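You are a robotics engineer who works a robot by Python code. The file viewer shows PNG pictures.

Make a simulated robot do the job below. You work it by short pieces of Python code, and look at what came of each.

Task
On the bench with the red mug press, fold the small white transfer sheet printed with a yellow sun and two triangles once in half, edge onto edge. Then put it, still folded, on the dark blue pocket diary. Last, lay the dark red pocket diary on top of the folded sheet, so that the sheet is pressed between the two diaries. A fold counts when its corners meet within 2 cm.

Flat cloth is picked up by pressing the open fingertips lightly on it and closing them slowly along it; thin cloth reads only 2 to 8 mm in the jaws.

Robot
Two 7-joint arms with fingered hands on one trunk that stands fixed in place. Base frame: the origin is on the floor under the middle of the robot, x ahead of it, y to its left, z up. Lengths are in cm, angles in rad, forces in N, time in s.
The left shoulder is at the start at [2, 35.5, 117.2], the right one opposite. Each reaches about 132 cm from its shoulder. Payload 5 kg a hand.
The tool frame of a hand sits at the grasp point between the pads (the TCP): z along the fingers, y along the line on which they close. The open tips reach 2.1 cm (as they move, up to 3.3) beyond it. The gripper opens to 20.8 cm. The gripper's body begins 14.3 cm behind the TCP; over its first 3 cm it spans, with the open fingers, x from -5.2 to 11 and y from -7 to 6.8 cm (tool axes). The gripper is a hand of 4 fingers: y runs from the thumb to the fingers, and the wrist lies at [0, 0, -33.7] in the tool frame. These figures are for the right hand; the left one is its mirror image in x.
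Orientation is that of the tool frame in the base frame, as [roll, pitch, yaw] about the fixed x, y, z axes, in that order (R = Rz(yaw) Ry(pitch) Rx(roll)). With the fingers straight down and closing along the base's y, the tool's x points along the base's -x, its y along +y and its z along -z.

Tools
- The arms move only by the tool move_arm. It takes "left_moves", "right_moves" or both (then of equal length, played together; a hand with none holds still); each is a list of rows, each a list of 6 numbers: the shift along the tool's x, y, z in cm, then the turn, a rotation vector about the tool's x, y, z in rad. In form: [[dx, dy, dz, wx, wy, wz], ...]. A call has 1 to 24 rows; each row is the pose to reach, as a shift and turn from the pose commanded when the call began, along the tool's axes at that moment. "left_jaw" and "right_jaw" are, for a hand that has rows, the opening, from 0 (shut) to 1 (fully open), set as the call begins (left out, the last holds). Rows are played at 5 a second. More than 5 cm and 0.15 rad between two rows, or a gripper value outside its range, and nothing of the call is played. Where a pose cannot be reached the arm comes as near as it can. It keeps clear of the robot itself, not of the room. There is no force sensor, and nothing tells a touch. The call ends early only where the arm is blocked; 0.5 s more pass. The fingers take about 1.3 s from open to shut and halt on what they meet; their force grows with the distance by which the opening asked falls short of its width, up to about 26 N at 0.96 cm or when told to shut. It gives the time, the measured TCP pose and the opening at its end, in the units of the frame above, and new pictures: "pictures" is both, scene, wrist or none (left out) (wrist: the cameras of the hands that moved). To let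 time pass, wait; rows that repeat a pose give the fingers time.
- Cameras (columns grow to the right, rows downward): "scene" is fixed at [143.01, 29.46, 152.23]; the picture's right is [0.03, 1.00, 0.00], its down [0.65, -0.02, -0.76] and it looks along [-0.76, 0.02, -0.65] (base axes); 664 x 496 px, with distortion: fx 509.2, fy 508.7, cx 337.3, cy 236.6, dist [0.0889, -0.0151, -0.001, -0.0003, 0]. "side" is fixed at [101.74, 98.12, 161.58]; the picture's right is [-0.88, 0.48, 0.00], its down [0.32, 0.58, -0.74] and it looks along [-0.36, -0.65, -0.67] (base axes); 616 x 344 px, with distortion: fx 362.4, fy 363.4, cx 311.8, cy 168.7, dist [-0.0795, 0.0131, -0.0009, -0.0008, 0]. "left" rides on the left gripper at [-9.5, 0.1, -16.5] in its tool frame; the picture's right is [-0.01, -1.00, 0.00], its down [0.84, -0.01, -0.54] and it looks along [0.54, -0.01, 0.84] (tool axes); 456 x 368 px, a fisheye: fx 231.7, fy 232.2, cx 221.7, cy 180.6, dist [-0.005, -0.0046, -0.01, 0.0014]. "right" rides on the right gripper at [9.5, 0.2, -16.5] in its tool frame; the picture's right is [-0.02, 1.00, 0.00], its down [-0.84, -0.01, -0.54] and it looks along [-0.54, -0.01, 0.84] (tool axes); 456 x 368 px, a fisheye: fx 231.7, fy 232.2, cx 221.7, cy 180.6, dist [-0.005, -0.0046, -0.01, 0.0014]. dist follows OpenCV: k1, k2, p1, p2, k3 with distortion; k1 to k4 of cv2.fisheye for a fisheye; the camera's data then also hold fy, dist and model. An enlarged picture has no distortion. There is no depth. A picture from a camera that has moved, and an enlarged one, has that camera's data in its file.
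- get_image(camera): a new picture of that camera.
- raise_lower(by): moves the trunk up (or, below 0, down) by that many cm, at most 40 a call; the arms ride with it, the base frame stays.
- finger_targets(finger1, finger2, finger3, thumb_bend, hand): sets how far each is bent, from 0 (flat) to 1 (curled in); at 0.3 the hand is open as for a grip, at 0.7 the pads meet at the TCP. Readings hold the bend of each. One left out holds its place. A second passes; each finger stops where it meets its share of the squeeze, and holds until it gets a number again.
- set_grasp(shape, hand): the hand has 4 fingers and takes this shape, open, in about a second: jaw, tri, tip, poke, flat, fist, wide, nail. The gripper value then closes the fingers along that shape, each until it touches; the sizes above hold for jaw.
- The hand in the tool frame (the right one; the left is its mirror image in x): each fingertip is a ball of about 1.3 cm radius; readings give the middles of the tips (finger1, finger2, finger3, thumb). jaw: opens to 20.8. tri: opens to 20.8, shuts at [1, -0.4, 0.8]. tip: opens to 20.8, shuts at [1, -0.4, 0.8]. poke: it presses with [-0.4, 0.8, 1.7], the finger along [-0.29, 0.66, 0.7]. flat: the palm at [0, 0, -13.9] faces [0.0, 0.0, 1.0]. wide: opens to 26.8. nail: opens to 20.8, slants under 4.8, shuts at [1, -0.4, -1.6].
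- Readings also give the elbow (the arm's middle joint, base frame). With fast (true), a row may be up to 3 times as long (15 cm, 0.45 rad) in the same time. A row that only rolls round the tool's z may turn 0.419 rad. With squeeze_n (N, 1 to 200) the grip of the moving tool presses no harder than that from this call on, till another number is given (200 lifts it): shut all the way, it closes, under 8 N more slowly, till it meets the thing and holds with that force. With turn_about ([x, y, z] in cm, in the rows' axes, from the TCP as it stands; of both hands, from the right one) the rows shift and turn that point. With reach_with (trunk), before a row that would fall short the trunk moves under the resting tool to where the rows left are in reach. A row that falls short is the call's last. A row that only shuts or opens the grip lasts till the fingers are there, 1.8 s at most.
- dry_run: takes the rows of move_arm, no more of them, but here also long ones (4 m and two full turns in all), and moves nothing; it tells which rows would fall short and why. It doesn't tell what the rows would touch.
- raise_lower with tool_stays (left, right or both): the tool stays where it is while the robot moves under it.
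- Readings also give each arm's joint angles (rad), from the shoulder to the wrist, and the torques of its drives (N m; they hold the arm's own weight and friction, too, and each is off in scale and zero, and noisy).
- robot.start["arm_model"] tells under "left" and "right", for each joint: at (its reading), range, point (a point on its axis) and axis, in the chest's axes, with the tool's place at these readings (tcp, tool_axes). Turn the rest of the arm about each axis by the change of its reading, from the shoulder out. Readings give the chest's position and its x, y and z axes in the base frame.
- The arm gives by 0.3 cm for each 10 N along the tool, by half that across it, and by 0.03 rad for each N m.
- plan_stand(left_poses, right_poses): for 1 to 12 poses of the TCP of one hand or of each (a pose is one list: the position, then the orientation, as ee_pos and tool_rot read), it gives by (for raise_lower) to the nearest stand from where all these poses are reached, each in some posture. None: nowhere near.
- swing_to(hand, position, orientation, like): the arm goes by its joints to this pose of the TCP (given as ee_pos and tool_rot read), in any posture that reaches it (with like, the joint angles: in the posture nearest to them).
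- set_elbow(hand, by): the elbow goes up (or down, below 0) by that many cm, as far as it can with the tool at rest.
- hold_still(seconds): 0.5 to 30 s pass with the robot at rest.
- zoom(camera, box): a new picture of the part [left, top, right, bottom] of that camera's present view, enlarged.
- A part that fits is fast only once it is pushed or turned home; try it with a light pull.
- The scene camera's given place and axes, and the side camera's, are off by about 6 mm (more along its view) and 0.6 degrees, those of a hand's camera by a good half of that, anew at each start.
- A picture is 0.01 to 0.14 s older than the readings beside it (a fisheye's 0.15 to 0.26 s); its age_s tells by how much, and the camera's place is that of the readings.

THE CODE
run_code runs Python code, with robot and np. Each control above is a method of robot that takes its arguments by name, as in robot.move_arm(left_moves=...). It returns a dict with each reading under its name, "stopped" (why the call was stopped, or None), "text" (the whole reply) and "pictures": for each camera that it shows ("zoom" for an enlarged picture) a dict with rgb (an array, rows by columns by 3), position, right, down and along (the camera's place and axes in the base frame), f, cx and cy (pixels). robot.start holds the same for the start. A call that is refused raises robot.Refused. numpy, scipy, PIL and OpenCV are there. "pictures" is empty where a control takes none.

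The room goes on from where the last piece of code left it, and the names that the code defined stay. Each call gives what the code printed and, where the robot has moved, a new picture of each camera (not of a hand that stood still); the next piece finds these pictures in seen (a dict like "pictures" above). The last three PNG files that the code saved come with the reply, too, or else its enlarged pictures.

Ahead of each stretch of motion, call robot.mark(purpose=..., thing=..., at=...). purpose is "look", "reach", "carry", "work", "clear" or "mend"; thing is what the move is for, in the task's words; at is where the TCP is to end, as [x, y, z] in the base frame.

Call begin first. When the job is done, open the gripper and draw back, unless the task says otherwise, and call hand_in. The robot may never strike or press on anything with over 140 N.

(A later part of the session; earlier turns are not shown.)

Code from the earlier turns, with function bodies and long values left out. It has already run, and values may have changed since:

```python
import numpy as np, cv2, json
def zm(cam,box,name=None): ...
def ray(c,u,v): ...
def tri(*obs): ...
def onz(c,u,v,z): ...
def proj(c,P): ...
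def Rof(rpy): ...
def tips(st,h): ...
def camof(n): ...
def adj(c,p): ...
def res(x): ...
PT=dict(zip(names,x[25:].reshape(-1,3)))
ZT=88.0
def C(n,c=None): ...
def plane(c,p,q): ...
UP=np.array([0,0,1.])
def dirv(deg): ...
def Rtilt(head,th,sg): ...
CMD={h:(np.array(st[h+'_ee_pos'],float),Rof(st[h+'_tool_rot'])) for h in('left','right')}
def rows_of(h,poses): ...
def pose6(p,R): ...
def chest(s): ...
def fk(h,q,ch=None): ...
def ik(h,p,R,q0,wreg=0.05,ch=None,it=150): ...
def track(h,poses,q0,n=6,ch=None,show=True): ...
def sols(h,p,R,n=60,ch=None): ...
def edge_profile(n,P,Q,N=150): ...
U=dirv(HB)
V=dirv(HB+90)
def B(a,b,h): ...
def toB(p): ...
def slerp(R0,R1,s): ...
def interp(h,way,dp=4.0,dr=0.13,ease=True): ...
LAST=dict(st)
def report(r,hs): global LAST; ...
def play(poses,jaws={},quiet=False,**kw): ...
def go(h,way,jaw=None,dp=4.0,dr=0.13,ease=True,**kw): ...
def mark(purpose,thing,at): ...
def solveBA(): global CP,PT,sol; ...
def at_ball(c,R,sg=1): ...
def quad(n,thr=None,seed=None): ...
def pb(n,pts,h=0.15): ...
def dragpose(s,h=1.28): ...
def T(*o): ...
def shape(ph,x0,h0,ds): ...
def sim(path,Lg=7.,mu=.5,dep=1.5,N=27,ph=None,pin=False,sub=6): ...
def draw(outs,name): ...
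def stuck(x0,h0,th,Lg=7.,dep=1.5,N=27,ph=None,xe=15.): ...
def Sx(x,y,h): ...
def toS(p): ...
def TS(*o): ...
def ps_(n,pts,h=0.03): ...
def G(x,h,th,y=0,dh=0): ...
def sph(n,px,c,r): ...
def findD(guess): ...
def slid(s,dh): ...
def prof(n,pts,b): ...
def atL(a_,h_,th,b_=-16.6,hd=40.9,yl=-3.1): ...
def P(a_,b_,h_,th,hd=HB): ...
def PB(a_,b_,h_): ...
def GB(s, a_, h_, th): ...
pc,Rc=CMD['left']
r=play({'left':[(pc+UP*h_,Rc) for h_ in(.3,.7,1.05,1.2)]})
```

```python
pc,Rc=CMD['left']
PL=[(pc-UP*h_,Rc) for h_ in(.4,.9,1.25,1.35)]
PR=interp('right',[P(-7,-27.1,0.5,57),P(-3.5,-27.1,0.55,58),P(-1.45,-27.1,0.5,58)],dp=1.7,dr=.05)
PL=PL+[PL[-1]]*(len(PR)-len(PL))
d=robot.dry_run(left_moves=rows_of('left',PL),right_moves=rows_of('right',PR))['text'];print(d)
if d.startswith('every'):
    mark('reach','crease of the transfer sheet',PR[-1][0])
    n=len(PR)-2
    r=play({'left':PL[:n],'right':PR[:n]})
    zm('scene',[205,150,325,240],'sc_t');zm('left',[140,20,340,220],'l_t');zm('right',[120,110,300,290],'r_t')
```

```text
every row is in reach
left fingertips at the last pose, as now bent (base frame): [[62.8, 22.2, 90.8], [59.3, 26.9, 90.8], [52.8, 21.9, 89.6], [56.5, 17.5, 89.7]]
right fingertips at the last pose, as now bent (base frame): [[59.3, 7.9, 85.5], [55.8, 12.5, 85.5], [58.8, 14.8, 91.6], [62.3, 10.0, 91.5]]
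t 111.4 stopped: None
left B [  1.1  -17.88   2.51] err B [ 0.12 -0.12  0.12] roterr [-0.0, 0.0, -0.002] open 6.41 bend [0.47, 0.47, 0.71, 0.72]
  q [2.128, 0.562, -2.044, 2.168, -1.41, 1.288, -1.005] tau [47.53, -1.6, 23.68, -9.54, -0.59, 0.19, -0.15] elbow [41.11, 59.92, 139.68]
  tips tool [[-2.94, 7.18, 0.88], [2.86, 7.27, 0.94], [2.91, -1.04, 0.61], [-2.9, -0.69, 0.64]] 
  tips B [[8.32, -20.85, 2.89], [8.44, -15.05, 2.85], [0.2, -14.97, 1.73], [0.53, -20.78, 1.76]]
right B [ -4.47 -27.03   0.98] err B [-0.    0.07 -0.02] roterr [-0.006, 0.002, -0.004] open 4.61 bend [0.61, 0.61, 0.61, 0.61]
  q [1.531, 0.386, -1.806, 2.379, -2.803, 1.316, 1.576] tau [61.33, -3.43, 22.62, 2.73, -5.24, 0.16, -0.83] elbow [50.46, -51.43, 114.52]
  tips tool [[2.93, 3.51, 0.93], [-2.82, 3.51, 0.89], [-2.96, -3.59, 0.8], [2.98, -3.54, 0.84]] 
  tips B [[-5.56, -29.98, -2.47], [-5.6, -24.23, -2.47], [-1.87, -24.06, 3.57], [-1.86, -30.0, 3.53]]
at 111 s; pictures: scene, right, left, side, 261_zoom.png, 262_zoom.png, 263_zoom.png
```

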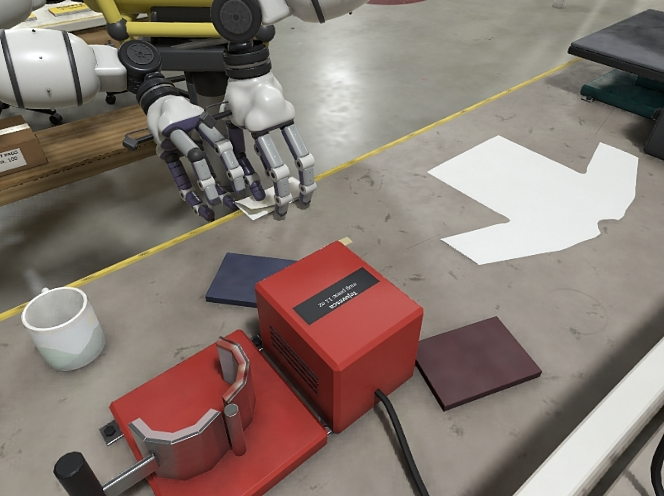

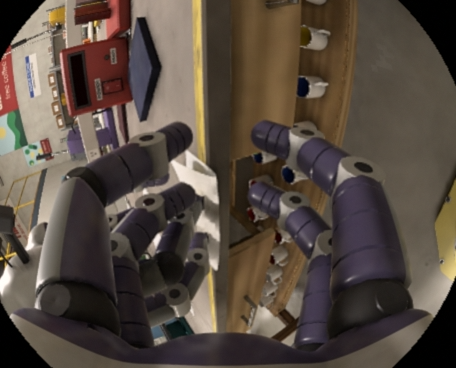

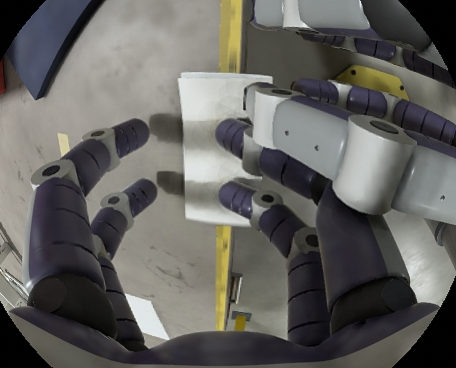

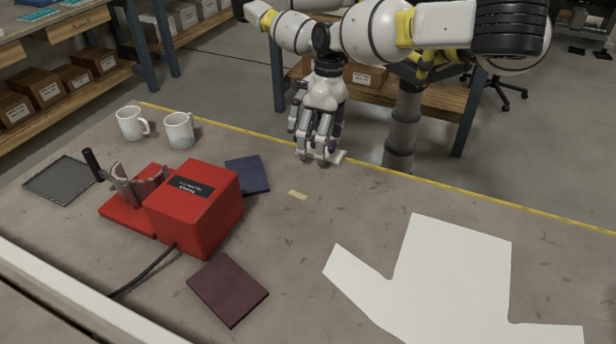

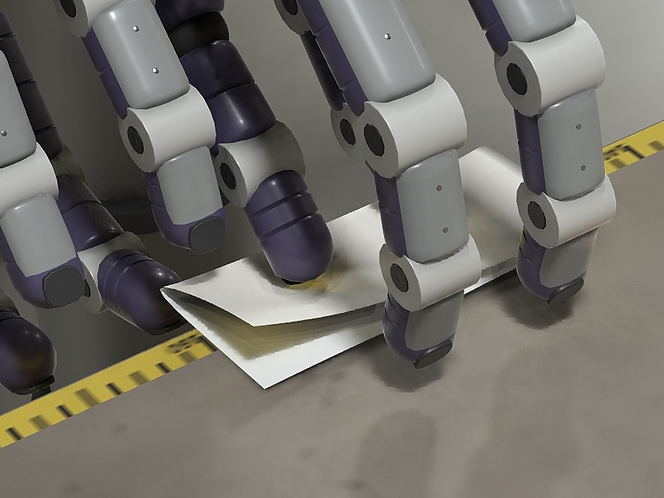

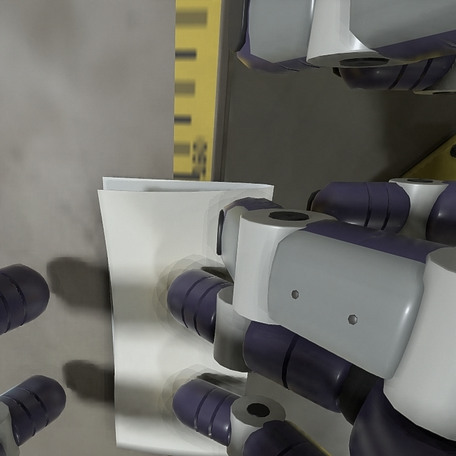

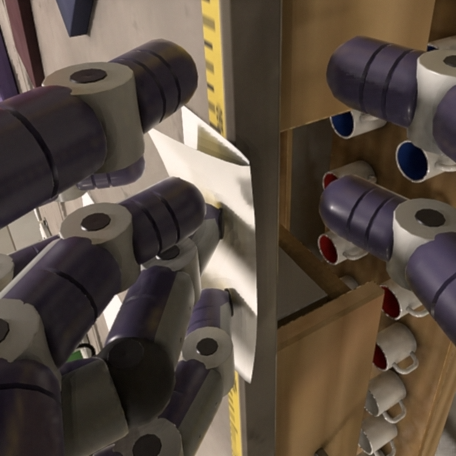

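```python
K_=T(('sc_t',160,290),('l_t',273,185),('r_t',251,160));D_=T(('sc_t',266,388),('l_t',103,177),('r_t',183,106));A_=T(('sc_t',255,326),('l_t',98,190))
ak=K_[0];bk=K_[1]
pin=P(ak+1.05,bk+1.3-2.9,0.5,58)
mark('work','crease of the transfer sheet',pin[0])
r=go('right',[pin],dp=0.9,ease=False,quiet=True)
r=play({'right':[pin]*3},{'right':0.0})
zm('scene',[205,150,325,240],'sc_t');zm('left',[140,20,340,220],'l_t');zm('right',[140,130,300,290],'r_t')
```

```text
[ -2.5  -25.44   0.38] [0.19, 0.03, 0.16]
[  4.73 -25.36   0.19] [0.09, 0.16, 0.09]
[  4.18 -25.21   2.63] [0.11, 0.11]
t 114.7 stopped: None
right B [ -2.2  -27.     1.17] err B [-0.03  0.05  0.22] roterr [0.007, -0.001, 0.006] open 0.0 bend [0.7, 0.7, 0.69, 0.7]
  q [1.531, 0.374, -1.794, 2.334, -2.801, 1.283, 1.571] tau [56.69, -3.82, 18.03, 1.13, -2.97, 0.31, -0.94] elbow [50.62, -50.82, 114.3]
  tips tool [[2.93, 1.11, 0.9], [-2.89, 1.06, 0.86], [-2.89, -1.37, 0.99], [2.99, -0.8, 0.79]] 
  tips B [[-2.03, -29.92, -0.26], [-2.02, -24.1, -0.17], [-0.64, -24.12, 1.84], [-1.12, -29.99, 1.42]]
at 115 s; pictures: scene, right, side, 267_zoom.png, 268_zoom.png, 269_zoom.png
```

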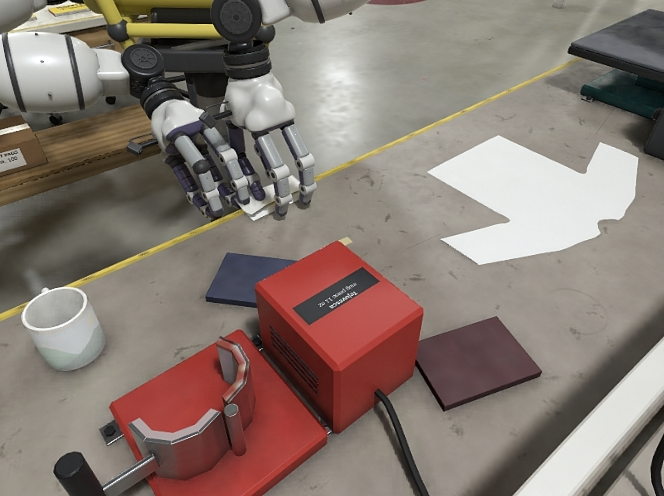

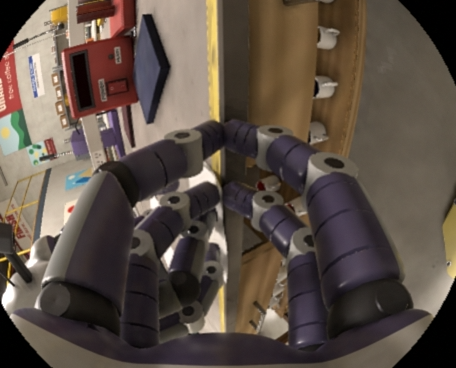

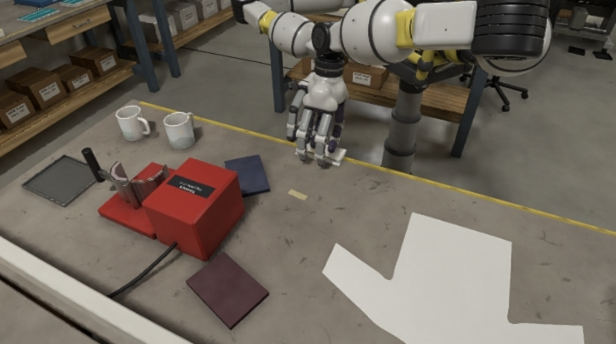

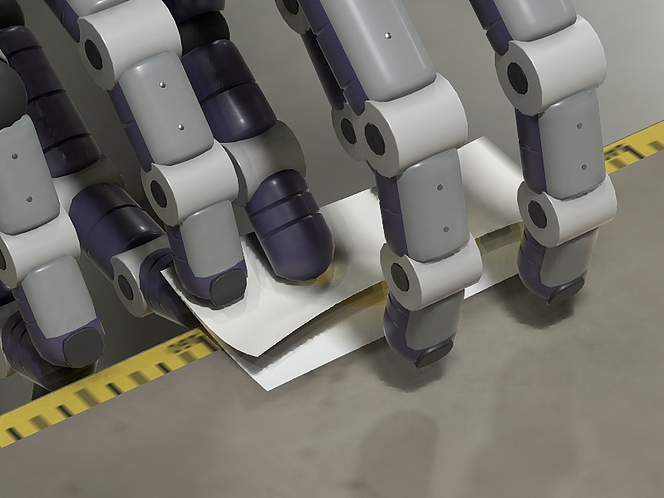

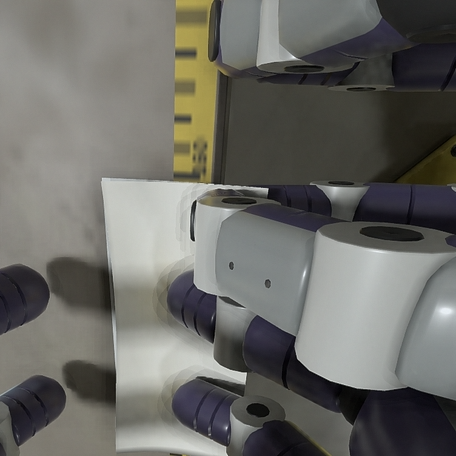

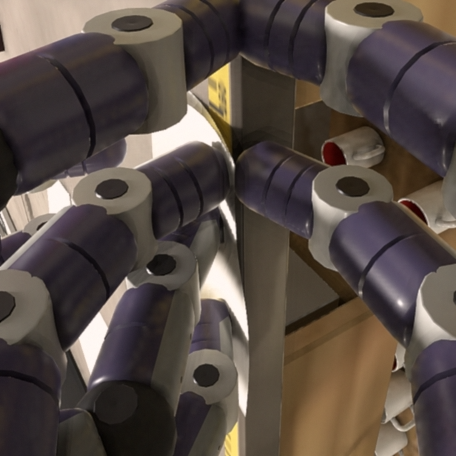

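```python
report(LAST,['left'])
zm('scene',[190,85,290,205],'sc_f');zm('right',[0,190,230,368],'r_e');zm('left',[230,40,456,230],'l_e')
```

```text
t 114.7 stopped: None
left B [  1.12 -17.85   2.53] err B [ 0.13 -0.09  0.14] roterr [-0.0, 0.0, -0.002] open 6.41 bend [0.47, 0.47, 0.71, 0.72]
  q [2.131, 0.564, -2.04, 2.168, -1.405, 1.292, -1.009] tau [49.18, -3.75, 24.42, -8.06, -0.59, 0.45, -0.02] elbow [41.13, 59.66, 139.59]
  tips tool [[-2.94, 7.18, 0.88], [2.86, 7.27, 0.94], [2.91, -1.04, 0.61], [-2.9, -0.69, 0.64]] 
  tips B [[8.33, -20.82, 2.91], [8.45, -15.02, 2.87], [0.21, -14.94, 1.75], [0.54, -20.75, 1.78]]
at 118 s; pictures: 271_zoom.png, 272_zoom.png, 273_zoom.png
```

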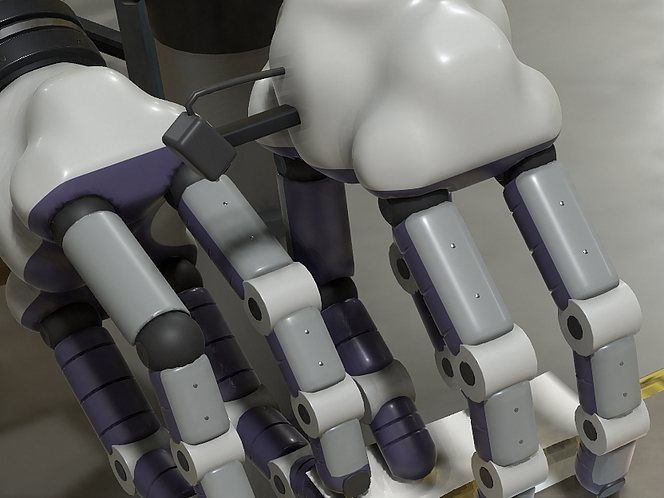

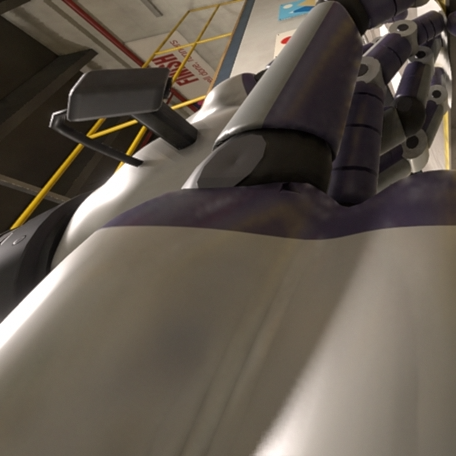

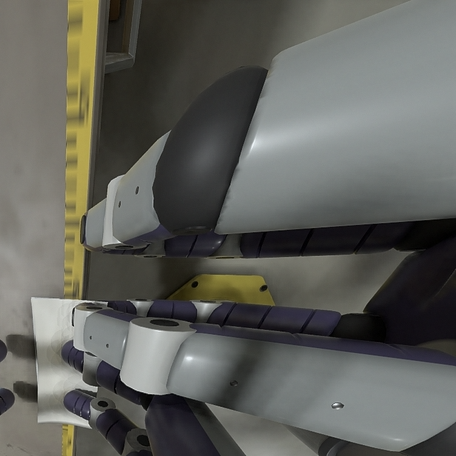

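```python
pc,Rc=CMD['left'];pr,Rr=CMD['right']
PL=[(pc+UP*h_+V*b_+U*a_,Rc) for a_,b_,h_ in((0,0,.4),(0,.15,.9),(.2,.35,1.5),(.5,.5,2.0),(.6,.5,2.2))]
PR=[(pr+UP*.2,Rr)]*len(PL)
mark('clear','folded transfer sheet',PL[-1][0])
r=play({'left':PL,'right':PR})
zm('scene',[220,160,325,240],'sc_t');zm('side',[288,132,356,176],'sd_t');zm('left',[140,50,320,240],'l_t')
```

```text
t 119.3 stopped: None
left B [  1.52 -17.21   4.7 ] err B [-0.06  0.06  0.11] roterr [0.002, -0.001, -0.001] open 6.4 bend [0.47, 0.47, 0.71, 0.72]
  q [2.154, 0.59, -2.021, 2.164, -1.374, 1.318, -1.04] tau [45.72, -6.05, 22.75, -9.4, -0.79, 0.34, -0.09] elbow [39.65, 61.24, 139.98]
  tips tool [[-2.94, 7.18, 0.88], [2.86, 7.27, 0.94], [2.91, -1.04, 0.61], [-2.9, -0.69, 0.64]] 
  tips B [[8.74, -20.18, 5.07], [8.86, -14.38, 5.02], [0.62, -14.3, 3.92], [0.94, -20.11, 3.95]]
right B [ -2.2  -26.98   1.38] err B [-0.02  0.07  0.23] roterr [0.007, -0.003, 0.005] open 0.0 bend [0.7, 0.7, 0.69, 0.7]
  q [1.532, 0.375, -1.792, 2.335, -2.798, 1.281, 1.569] tau [58.58, -2.9, 18.28, 0.09, -3.28, 0.53, -0.94] elbow [50.63, -50.87, 114.46]
  tips tool [[2.93, 1.11, 0.9], [-2.83, 0.99, 0.82], [-2.89, -1.37, 0.99], [2.99, -0.8, 0.79]] 
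  tips B [[-2.02, -29.9, -0.05], [-2.02, -24.14, 0.12], [-0.64, -24.09, 2.05], [-1.11, -29.97, 1.63]]
at 120 s; pictures: scene, left, side, 275_zoom.png, 276_zoom.png, 277_zoom.png
```

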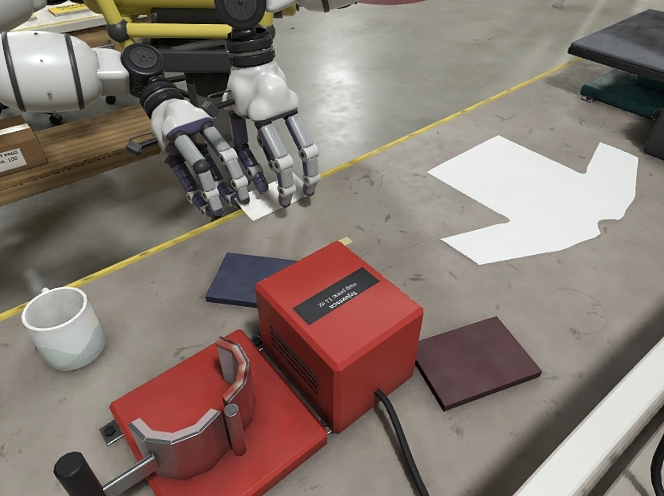

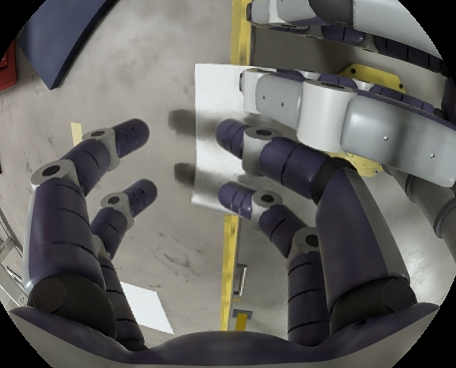

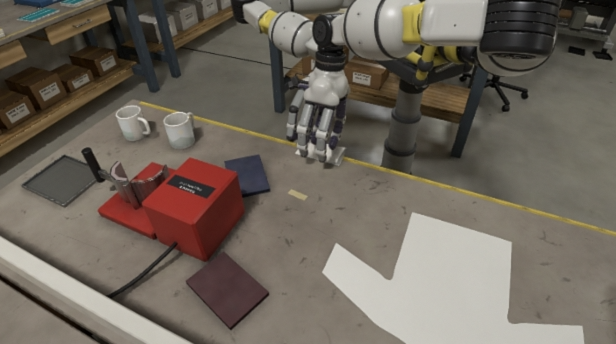

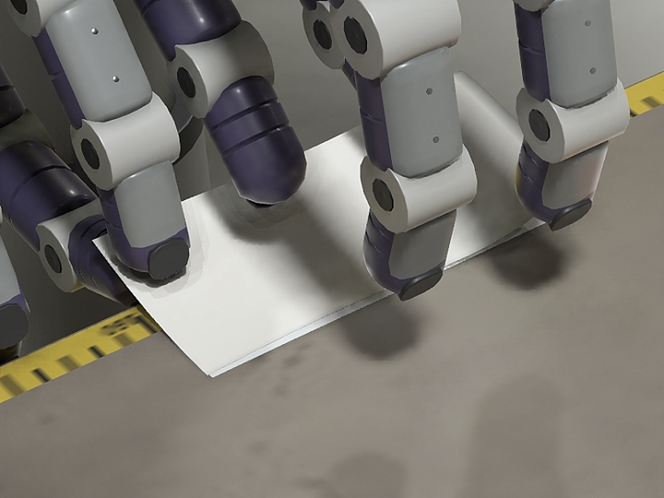

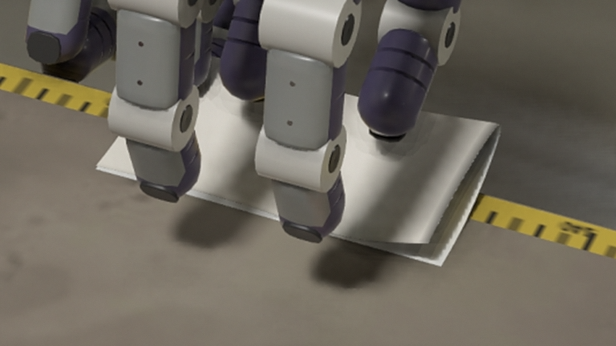

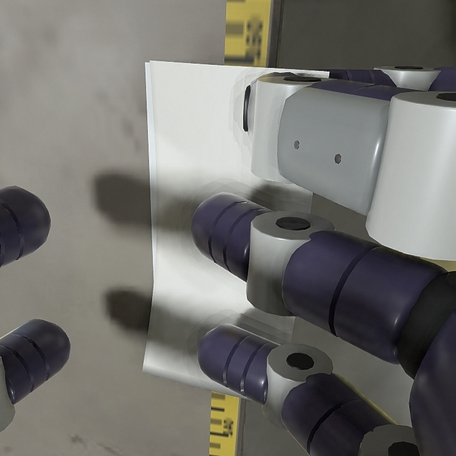

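```python
pc,Rc=CMD['left']
PL=[(pc+UP*h_+V*b_+U*a_,Rc) for a_,b_,h_ in((.3,.2,.6),(1.0,.6,1.6),(2.0,1.2,2.8),(2.8,1.8,3.6))]
mark('clear','folded transfer sheet',PL[-1][0])
r=play({'left':PL})
zm('scene',[220,160,325,240],'sc_t');zm('side',[288,132,366,176],'sd_t');zm('left',[160,40,320,210],'l_t')
```

```text
t 121.6 stopped: None
left B [  4.42 -15.49   8.16] err B [ 0.03 -0.02 -0.03] roterr [0.005, -0.006, -0.002] open 6.41 bend [0.47, 0.47, 0.71, 0.72]
  q [2.199, 0.66, -2.012, 2.145, -1.33, 1.363, -1.133] tau [46.97, -7.46, 22.74, -9.9, -0.82, 0.32, 0.12] elbow [37.2, 64.08, 140.78]
  tips tool [[-2.94, 7.18, 0.88], [2.86, 7.27, 0.94], [2.91, -1.04, 0.61], [-2.9, -0.69, 0.64]] 
  tips B [[11.63, -18.45, 8.52], [11.75, -12.65, 8.44], [3.51, -12.58, 7.37], [3.83, -18.39, 7.43]]
at 122 s; pictures: scene, left, side, 280_zoom.png, 281_zoom.png, 282_zoom.png
```

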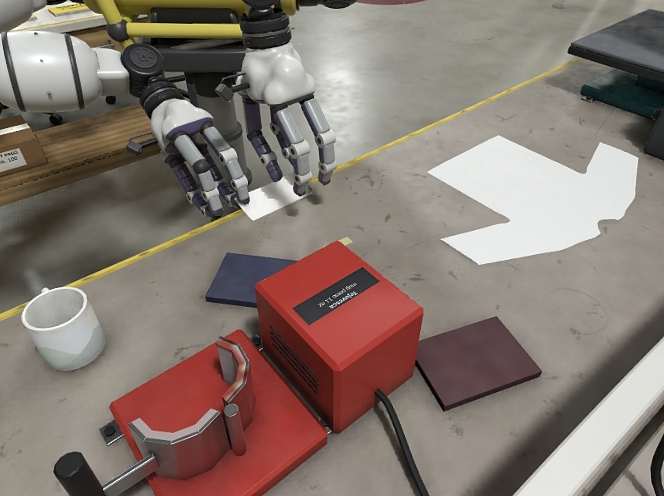

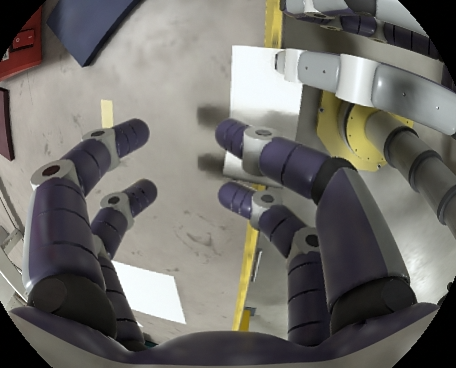

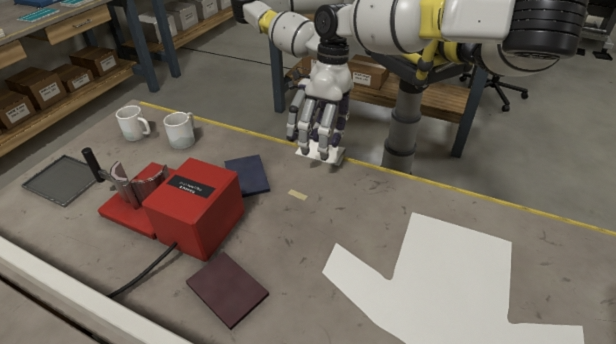

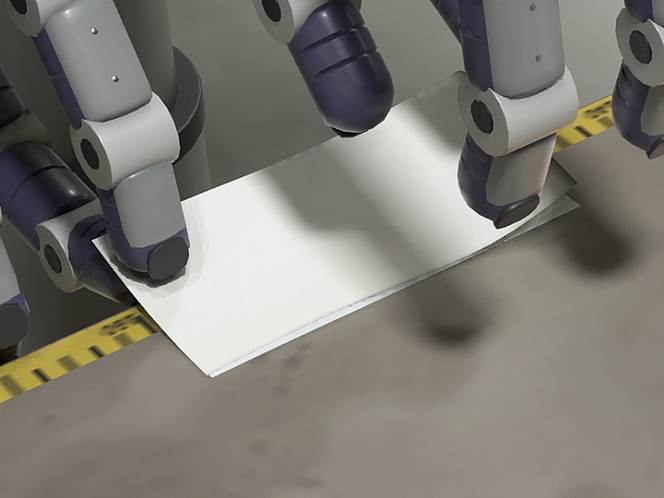

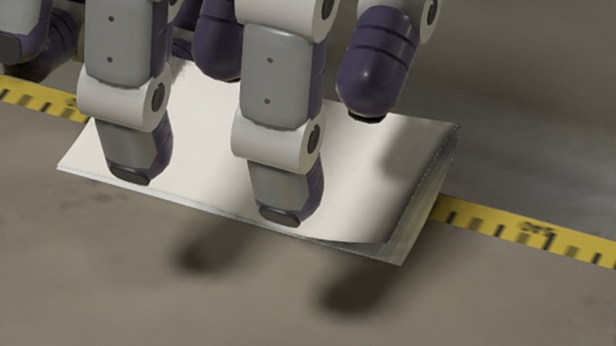

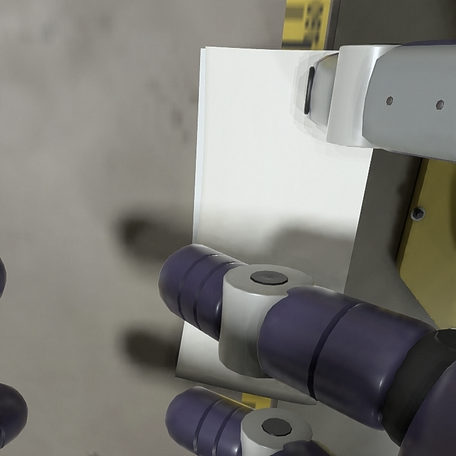

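```python
pR,RR=np.array(LAST['right_ee_pos']),Rof(LAST['right_tool_rot'])
def TT(nm,*o):
    p,e=tri(*[(C(n),a_,b_) for n,a_,b_ in o]);print(nm,'B',toB(p),'tool',RR.T@(p-pR),e);return p
pD=TT('D',('sc_t',212,378),('sd_t',57,168),('l_t',201,48));pA=TT('A',('sc_t',209,376),('sd_t',57,165),('l_t',206,46))
pC=TT('C',('sc_t',580,206),('sd_t',402,265));pB=TT('B',('sc_t',577,184),('sd_t',388,243),('l_t',175,377));pK2=TT('K2',('sc_t',461,70),('sd_t',459,124))
print('gap',np.linalg.norm(pB-pC),np.linalg.norm(pA-pD))
BC=(PT['b1']+PT['b2']+PT['b3']+PT['b4'])/4
e=(PT['b4']-PT['b1']+PT['b3']-PT['b2'])/2;HD=np.degrees(np.arctan2(e[1],e[0]))-90;ud=dirv(HD);vd=dirv(HD+90);print('blue',BC,HD)
def Dx(x,y,h): return BC+ud*x+vd*y+UP*h
def toD(p): p=np.array(p,float)-BC;return np.stack([p@ud,p@vd,p[...,2]],-1)
def PD(x,y,h,th,dh=0):   # pose by the pinch of the inner finger pair, in the blue diary's frame
    R=Rtilt(HD+dh,th,-1);return Dx(x,y,h)-R@np.array([-2.9,-.15,.9]),R
print(toD(pR+RR@np.array([-2.9,-.15,.9])))
for th in(45,58):
    print(robot.dry_run(right_moves=rows_of('right',[PD(-20,-2,5,58,45),PD(-10,-5,7,th,20),PD(-2.75,-6.2,6,th),PD(-2.75,-6.2,2.5,th),PD(-12,-8,4,th)]))['text'])
```

```text
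D B [  4.84 -25.32   0.2 ] tool [-1.65 -2.68  6.61] [0.04, 0.07, 0.04]
A B [  4.67 -25.37   0.21] tool [-1.6  -2.6   6.47] [0.04, 0.05, 0.04]
C B [  4.79 -10.34   0.13] tool [-16.63  -2.51   6.65] [0.02, 0.02]
B B [  5.4  -10.82   1.6 ] tool [-16.16  -4.09   6.4 ] [0.06, 0.05, 0.05]
K2 B [ -1.8  -10.44   2.37] tool [-16.54  -0.97  -0.14] [0.02, 0.02]
gap 1.6656804039110986 0.1777750083685814
blue [80.63 19.54 89.4 ] -11.8987852608835
[-21.69 -10.54  -0.35]
right hand would fall short: row 3, 4, 5 (row 3: the arm would meet the other arm; short by 3.1 cm and 0.175 rad; the last pose is in reach with the trunk moved by -5.0 cm; with reach_with the robot looks for a place from which the rows are in reach)
right fingertips at the last pose, as now bent (base frame): [[65.2, 8.7, 92.5], [66.4, 14.4, 92.5], [68.2, 14.0, 94.2], [66.4, 8.4, 93.9]]
right hand would fall short: row 3, 4, 5 (row 3: the arm would meet the other arm; short by 3.2 cm and 0.175 rad; another posture of the arm reaches the last pose; with reach_with the robot looks for a place from which the rows are in reach)
right fingertips at the last pose, as now bent (base frame): [[65.4, 8.7, 92.3], [66.6, 14.3, 92.4], [68.0, 14.1, 94.4], [66.3, 8.4, 94.0]]
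at 125 s; pictures: scene, side
```

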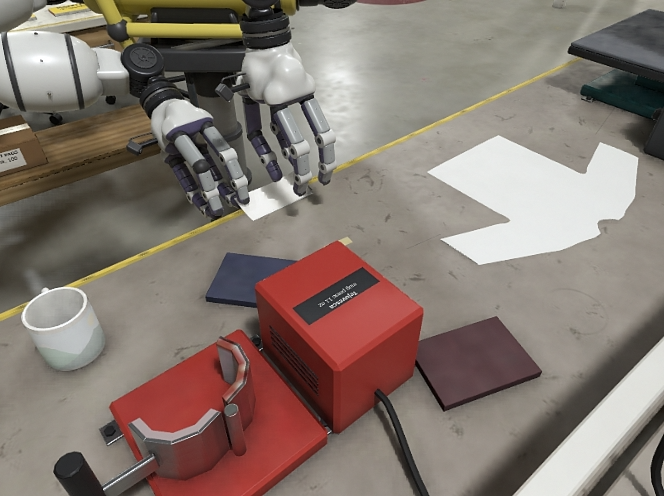

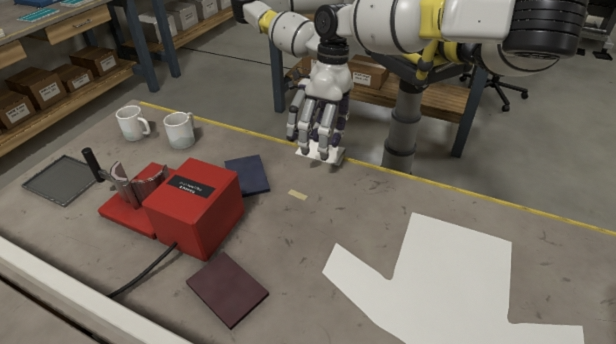

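```python
RC=(PT['r1']+PT['r2']+PT['r3']+PT['r4'])/4
e=(PT['r1']-PT['r4']+PT['r2']-PT['r3'])/2;HR=np.degrees(np.arctan2(e[1],e[0]))-90;ur=dirv(HR);vr=dirv(HR+90);print('red',RC,HR)
def RG(x,y,h,th=0,dh=0): # by the point between the tips' centres, h above the bench
    R=Rtilt(HR+dh,th,1);return np.r_[RC[:2],ZT]+ur*x+vr*y+UP*h-.85*R[:,2],R
wp=(B(18,-2,17),Rtilt(32,8,1))
print(robot.dry_run(left_moves=rows_of('left',[wp,RG(-6,1,14,6),RG(-.5,0,5,2),RG(0,0,1.45)]))['text'])
track('left',[wp,RG(-6,1,14,6),RG(-.5,0,5,2),RG(0,0,1.45)],LAST['left_joint angles'])
print(robot.plan_stand(left_poses=[pose6(*RG(0,0,1.45)),pose6(*RG(0,0,4))])['text'])
print(robot.dry_run(left_moves=rows_of('left',[wp,wp,wp,wp,wp]),right_moves=rows_of('right',[PD(-20,-9,5,58,45),PD(-10,-7,7,52,20),PD(-2.75,-6.2,6,50),PD(-2.75,-6.2,2.5,50),PD(-12,-8,4,50)]))['text'])
```

```text
red [97.94 51.9  89.34] 19.201094767717024
every row is in reach
left fingertips at the last pose, as now bent (base frame): [[105.7, 51.5, 89.4], [103.9, 57.0, 89.4], [96.1, 54.3, 89.7], [98.2, 48.9, 89.7]]
[ 2.33  1.01 -2.03  2.05 -1.28  1.57 -1.63] 0.0 elbow [ 25.06  76.84 136.59] wrist [ 55.13  40.51 138.37]
[ 1.99  0.6  -2.    0.99 -1.25  1.52 -2.48] 0.0 elbow [ 42.93  61.52 133.46] wrist [ 88.53  49.69 136.36]
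[ 1.79  0.42 -1.99  0.57 -1.21  1.54 -2.7 ] 0.0 elbow [ 49.18  53.07 126.22] wrist [ 96.33  51.34 127.53]
[ 1.72  0.35 -1.98  0.4  -1.19  1.56 -2.78] 0.0 elbow [ 50.8   49.63 123.01] wrist [ 97.94  51.9  124.  ]
by: None
every row is in reach
left fingertips at the last pose, as now bent (base frame): [[66.8, 44.4, 105.1], [63.8, 49.4, 105.1], [56.8, 45.0, 104.3], [60.1, 40.2, 104.3]]
right fingertips at the last pose, as now bent (base frame): [[65.2, 8.7, 92.4], [66.5, 14.4, 92.5], [68.1, 14.0, 94.2], [66.3, 8.4, 93.9]]
at 127 s; pictures: scene, side
```

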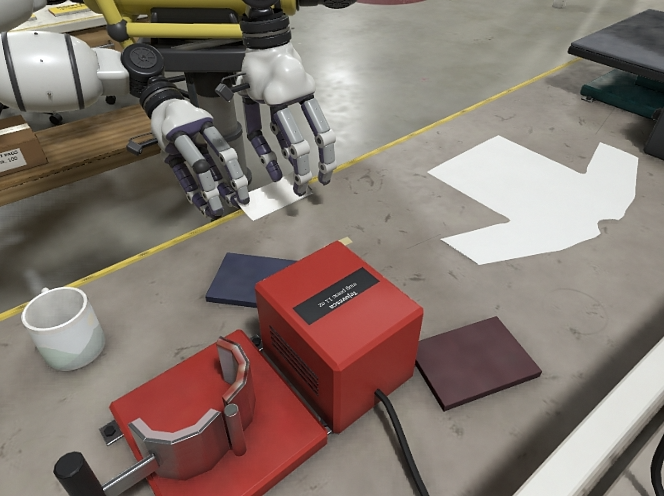

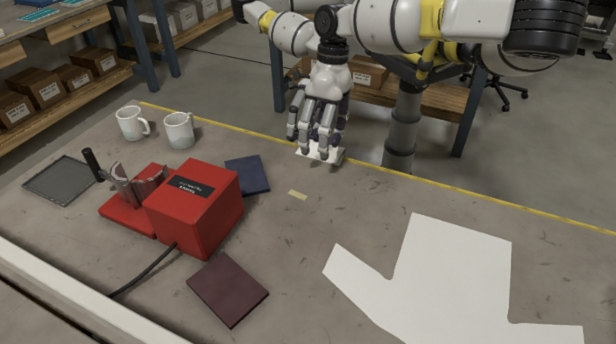

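```python
PL=interp('left',[(B(8,-11,13),Rtilt(35,9,1)),wp],dp=3.5)
pr=CMD['right']
PR=[pr]*2+interp('right',[PD(-21.2,-10.5,2.2,58,49.5),PD(-18.5,-10,4.5,57,45)],dp=1.5,dr=.05)
mark('carry','folded transfer sheet',PD(-2.75,-6.2,2.5,50)[0])
r=play({'left':PL,'right':PR},{'left':0.68})
zm('scene',[220,150,335,236],'sc_t');zm('side',[278,122,356,176],'sd_t');zm('right',[150,160,290,300],'r_t')
```

```text
t 130.3 stopped: None
left B [18.16 -2.   16.93] err B [ 0.16  0.   -0.07] roterr [0.003, 0.001, -0.002] open 13.71 bend [0.43, 0.43, 0.43, 0.44]
  q [2.321, 1.007, -2.03, 2.047, -1.285, 1.566, -1.632] tau [40.68, -17.76, 26.19, -10.87, -0.47, -0.31, -0.11] elbow [25.22, 77.11, 136.9]
  tips tool [[-2.87, 8.35, 0.92], [2.91, 8.37, 0.97], [2.92, -8.31, 0.98], [-2.89, -8.36, 0.81]] 
  tips B [[26.24, -5.66, 17.15], [26.82, 0.09, 17.11], [10.38, 1.69, 14.83], [9.75, -4.09, 14.99]]
right B [  0.01 -28.89   6.16] err B [-0.06  0.08 -0.1 ] roterr [0.002, -0.005, 0.0] open 0.0 bend [0.7, 0.7, 0.69, 0.7]
  q [1.607, 0.353, -1.719, 2.292, -2.646, 1.325, 1.562] tau [61.75, -2.15, 21.16, -1.28, -5.22, 0.39, -0.64] elbow [51.23, -49.97, 118.22]
  tips tool [[2.93, 1.11, 0.9], [-2.83, 0.99, 0.82], [-2.89, -1.37, 0.99], [2.99, -0.8, 0.79]] 
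  tips B [[-0.05, -31.82, 4.73], [0.37, -26.08, 4.89], [1.8, -26.13, 6.78], [0.88, -31.96, 6.39]]
at 131 s; pictures: scene, right, left, side, 292_zoom.png, 293_zoom.png, 294_zoom.png
```

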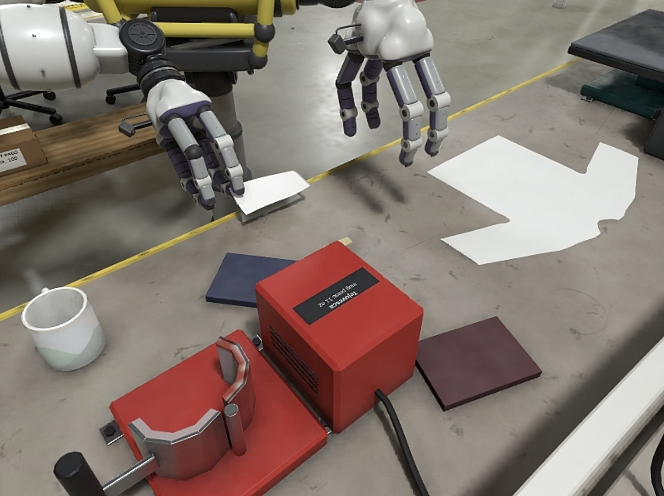

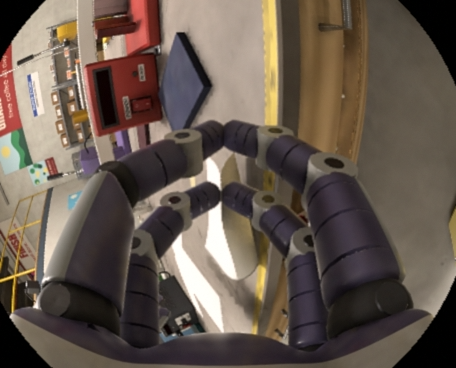

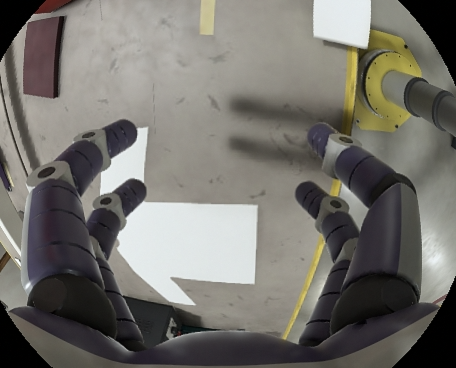

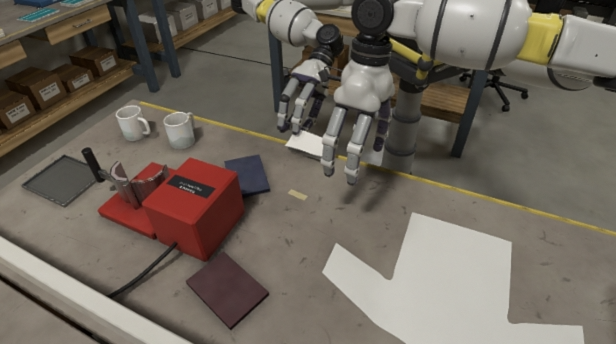

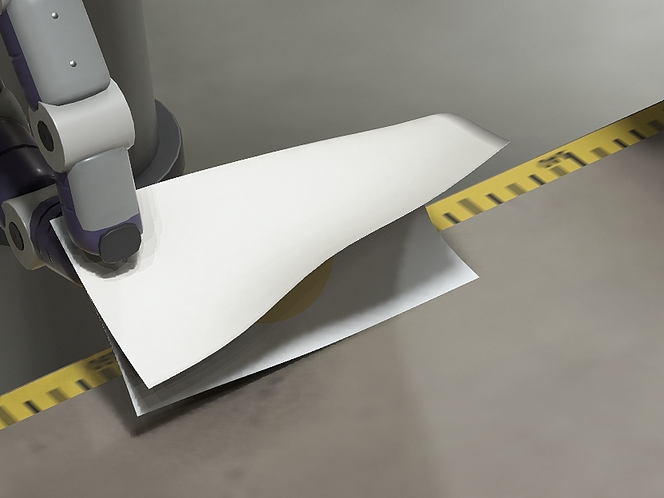

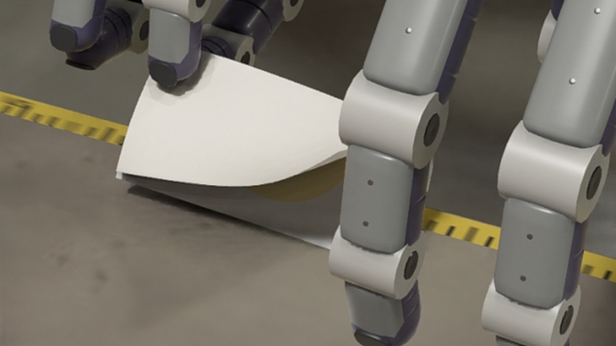

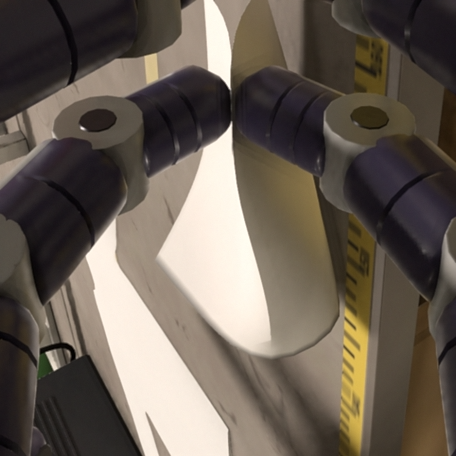

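```python
way=[PD(-13,-8.5,7.2,58,28),PD(-6,-6.8,7.4,58,8),PD(-1.3,-6.2,6.7,58,0)]
PR=interp('right',way,dp=2.5,dr=.09)+[PD(-1.2,-6.2,5.7,58),PD(-1.7,-6.2,4.9,56),PD(-2.3,-6.2,4.2,54),PD(-2.8,-6.2,3.5,51),PD(-3.2,-6.2,2.95,48),PD(-3.4,-6.2,2.6,46)]
d=robot.dry_run(right_moves=rows_of('right',PR))['text'];print(d)
if d.startswith('every'):
    mark('carry','folded transfer sheet',PR[-1][0])
    r=play({'right':PR})
    zm('right',[130,140,300,310],'r_t');zm('side',[205,135,295,205],'sd_t');zm('scene',[190,215,320,325],'sc_t')
```

```text
every row is in reach
right fingertips at the last pose, as now bent (base frame): [[74.0, 8.7, 91.1], [75.2, 14.4, 91.2], [76.9, 14.0, 92.8], [75.2, 8.3, 92.5]]
t 138.3 stopped: None
right B [ 11.12 -36.55   4.47] err B [-0.01 -0.08 -0.04] roterr [0.002, -0.001, 0.005] open 0.0 bend [0.7, 0.71, 0.69, 0.7]
  q [1.691, -0.033, -1.709, 1.669, -2.225, 1.691, 1.911] tau [73.82, 2.46, 23.74, -5.45, -4.13, 1.24, -0.68] elbow [52.55, -29.81, 122.96]
  tips tool [[2.93, 1.11, 0.9], [-2.88, 0.99, 0.82], [-2.89, -1.37, 0.99], [2.99, -0.8, 0.79]] 
  tips B [[8.81, -38.35, 3.03], [13.25, -34.61, 3.2], [14.39, -35.95, 4.78], [9.56, -39.34, 4.49]]
at 139 s; pictures: scene, right, side, 298_zoom.png, 299_zoom.png, 300_zoom.png
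```

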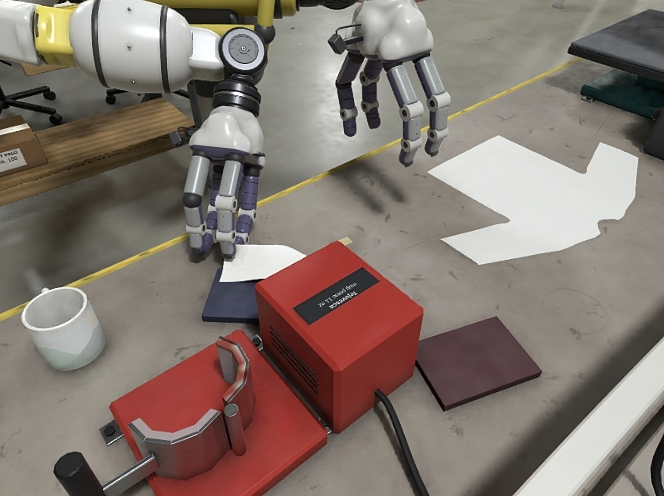

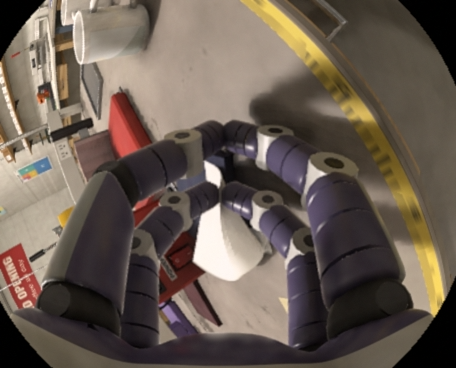

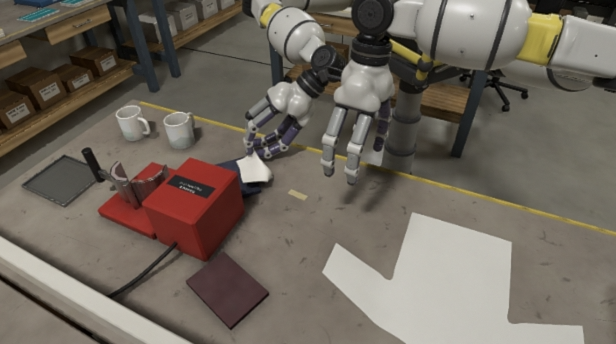

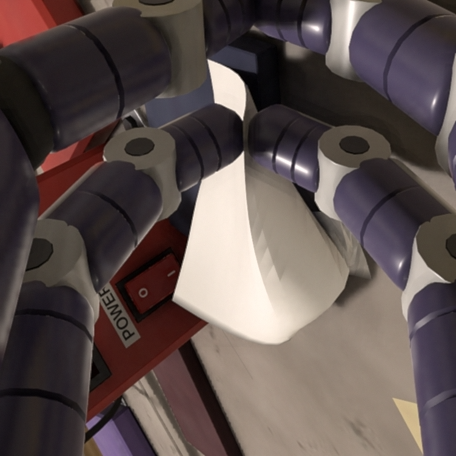

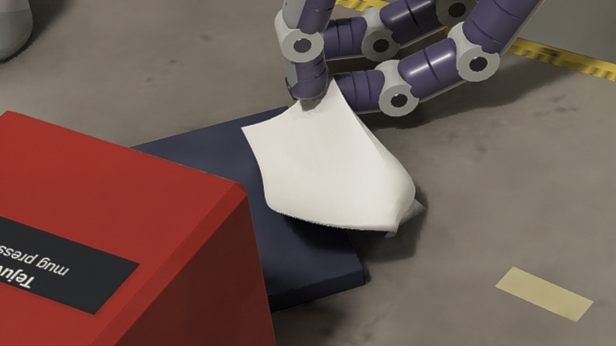

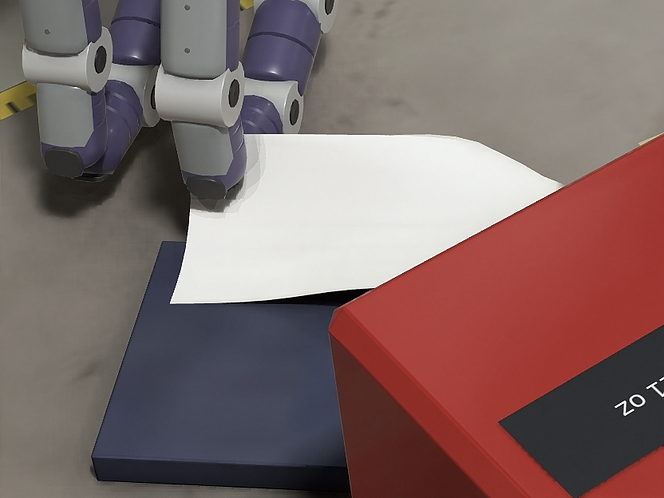

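```python
def pd_(n,pts,h=0):
    for p in pts: print(n,p,toD(onz(C(n),*p,BC[2]+h)))
def TD(nm,*o):
    p,e=tri(*[(C(n),a_,b_) for n,a_,b_ in o]);print(nm,toD(p),e);return toD(p)
pd_('sc_t',[(162,241),(92,457)]);pd_('sd_t',[(132,148),(364,270),(284,106)])
TD('A',('sc_t',170,303),('sd_t',242,127));TD('B',('sd_t',268,208),('r_t',173,299));TD('C',('sd_t',424,208),('r_t',369,278))
zm('side',[240,160,285,195],'sd_f');zm('right',[230,190,290,280],'r_e');zm('left',[130,0,330,100],'l_t')
```

```text
sc_t (162, 241) [-1.21 -8.34  0.  ]
sc_t (92, 457) [ 9.7  -7.01  0.  ]
sd_t (132, 148) [ 8.58 -7.15  0.  ]
sd_t (364, 270) [-3.03  7.56  0.  ]
sd_t (284, 106) [-1.02 -8.42  0.  ]
A [ 1.87 -6.97  0.03] [0.11, 0.11]
B [1.3  6.36 4.75] [0.39, 0.39]
C [-7.68  2.15 -1.25] [0.05, 0.05]
at 142 s; pictures: 302_zoom.png, 303_zoom.png, 304_zoom.png
```

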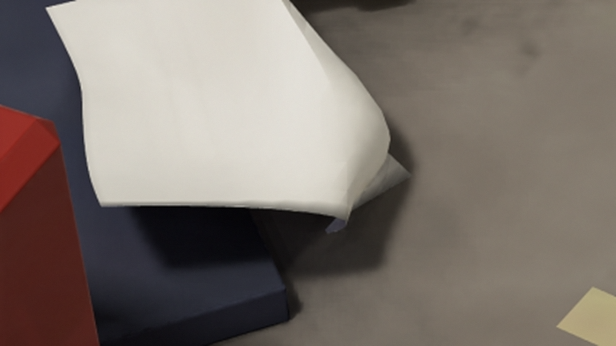

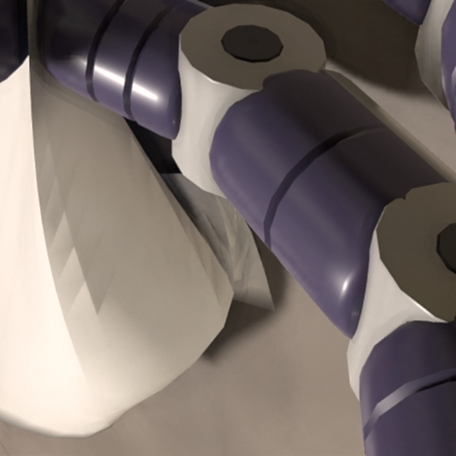

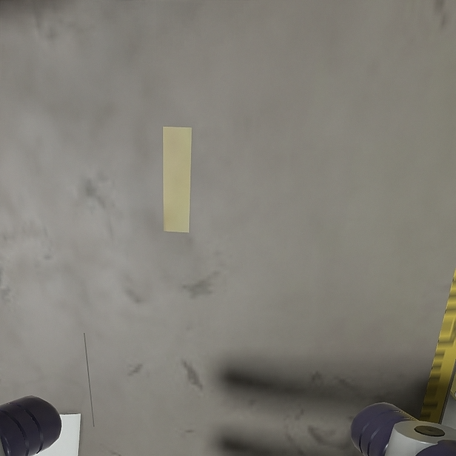

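```python
report(LAST,['right']);print(toD(tips(LAST,'right')))
zm('side',[228,143,282,200],'sd_f');zm('right',[185,140,265,220],'r_e');zm('right',[150,210,290,310],'r_f')
```

```text
t 138.3 stopped: None
right B [ 11.12 -36.55   4.47] err B [-0.01 -0.08 -0.04] roterr [0.002, -0.001, 0.005] open 0.0 bend [0.7, 0.71, 0.69, 0.7]
  q [1.691, -0.033, -1.709, 1.669, -2.225, 1.691, 1.911] tau [73.82, 2.46, 23.74, -5.45, -4.13, 1.24, -0.68] elbow [52.55, -29.81, 122.96]
  tips tool [[2.93, 1.11, 0.9], [-2.88, 0.99, 0.82], [-2.89, -1.37, 0.99], [2.99, -0.8, 0.79]] 
  tips B [[8.81, -38.35, 3.03], [13.25, -34.61, 3.2], [14.39, -35.95, 4.78], [9.56, -39.34, 4.49]]
[[ -4.23 -12.08   1.64]
 [ -4.19  -6.28   1.8 ]
 [ -2.43  -6.28   3.39]
 [ -2.99 -12.15   3.09]]
at 145 s; pictures: 305_zoom.png, 306_zoom.png, 307_zoom.png
```

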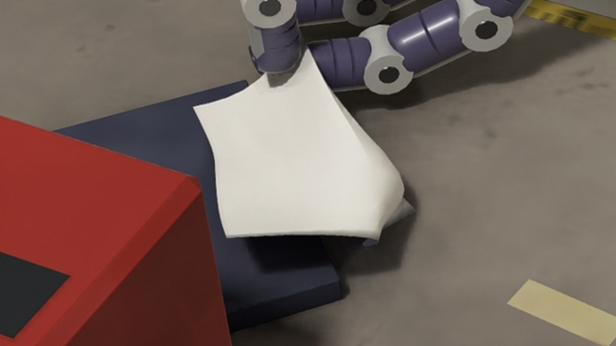

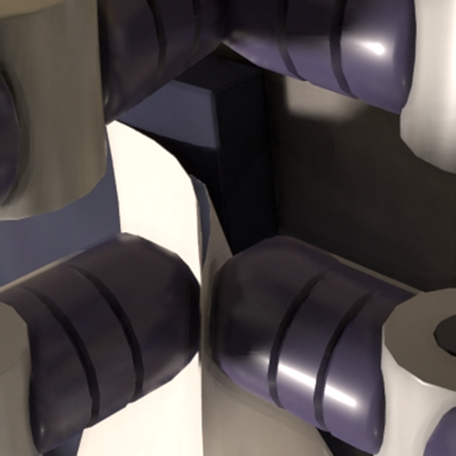

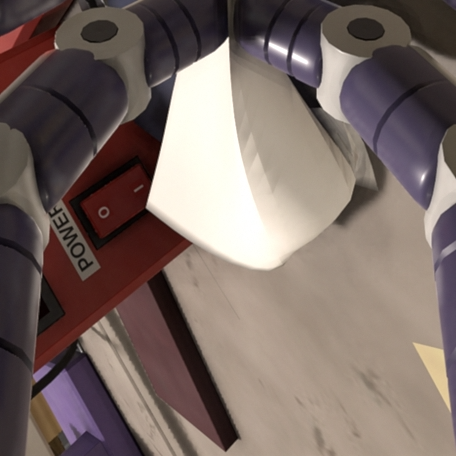

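```python
way=[PD(-5,-6.3,5.2,52),PD(-9,-6.5,6.0,57),PD(-14,-6.8,4.5,57),PD(-17.5,-7,2.9,52),PD(-19.5,-7,1.85,46)]
PR=interp('right',way,dp=1.7,dr=.06)
d=robot.dry_run(right_moves=rows_of('right',PR))['text'];print(d)
if d.startswith('every'):
    mark('mend','folded transfer sheet',PR[-1][0])
    r=play({'right':PR})
    zm('right',[130,140,300,310],'r_t');zm('side',[215,130,325,205],'sd_t');zm('scene',[190,180,330,325],'sc_t')
```

```text
every row is in reach
right fingertips at the last pose, as now bent (base frame): [[58.1, 11.2, 90.3], [59.3, 16.9, 90.4], [61.0, 16.5, 92.0], [59.3, 10.9, 91.7]]
t 150.9 stopped: None
right B [  0.02 -24.71   3.78] err B [-0.04  0.04  0.02] roterr [0.003, 0.002, -0.002] open 0.0 bend [0.7, 0.71, 0.69, 0.7]
  q [1.831, -0.171, -1.785, 1.885, -2.032, 1.763, 2.248] tau [62.16, 8.25, 20.7, -7.38, -3.5, 2.73, -0.6] elbow [50.26, -23.26, 129.14]
  tips tool [[2.93, 1.11, 0.9], [-2.88, 0.99, 0.82], [-2.89, -1.37, 0.99], [2.99, -0.8, 0.79]] 
  tips B [[-2.28, -26.53, 2.36], [2.15, -22.77, 2.49], [3.3, -24.1, 4.07], [-1.52, -27.51, 3.82]]
at 152 s; pictures: scene, right, side, 310_zoom.png, 311_zoom.png, 312_zoom.png
```

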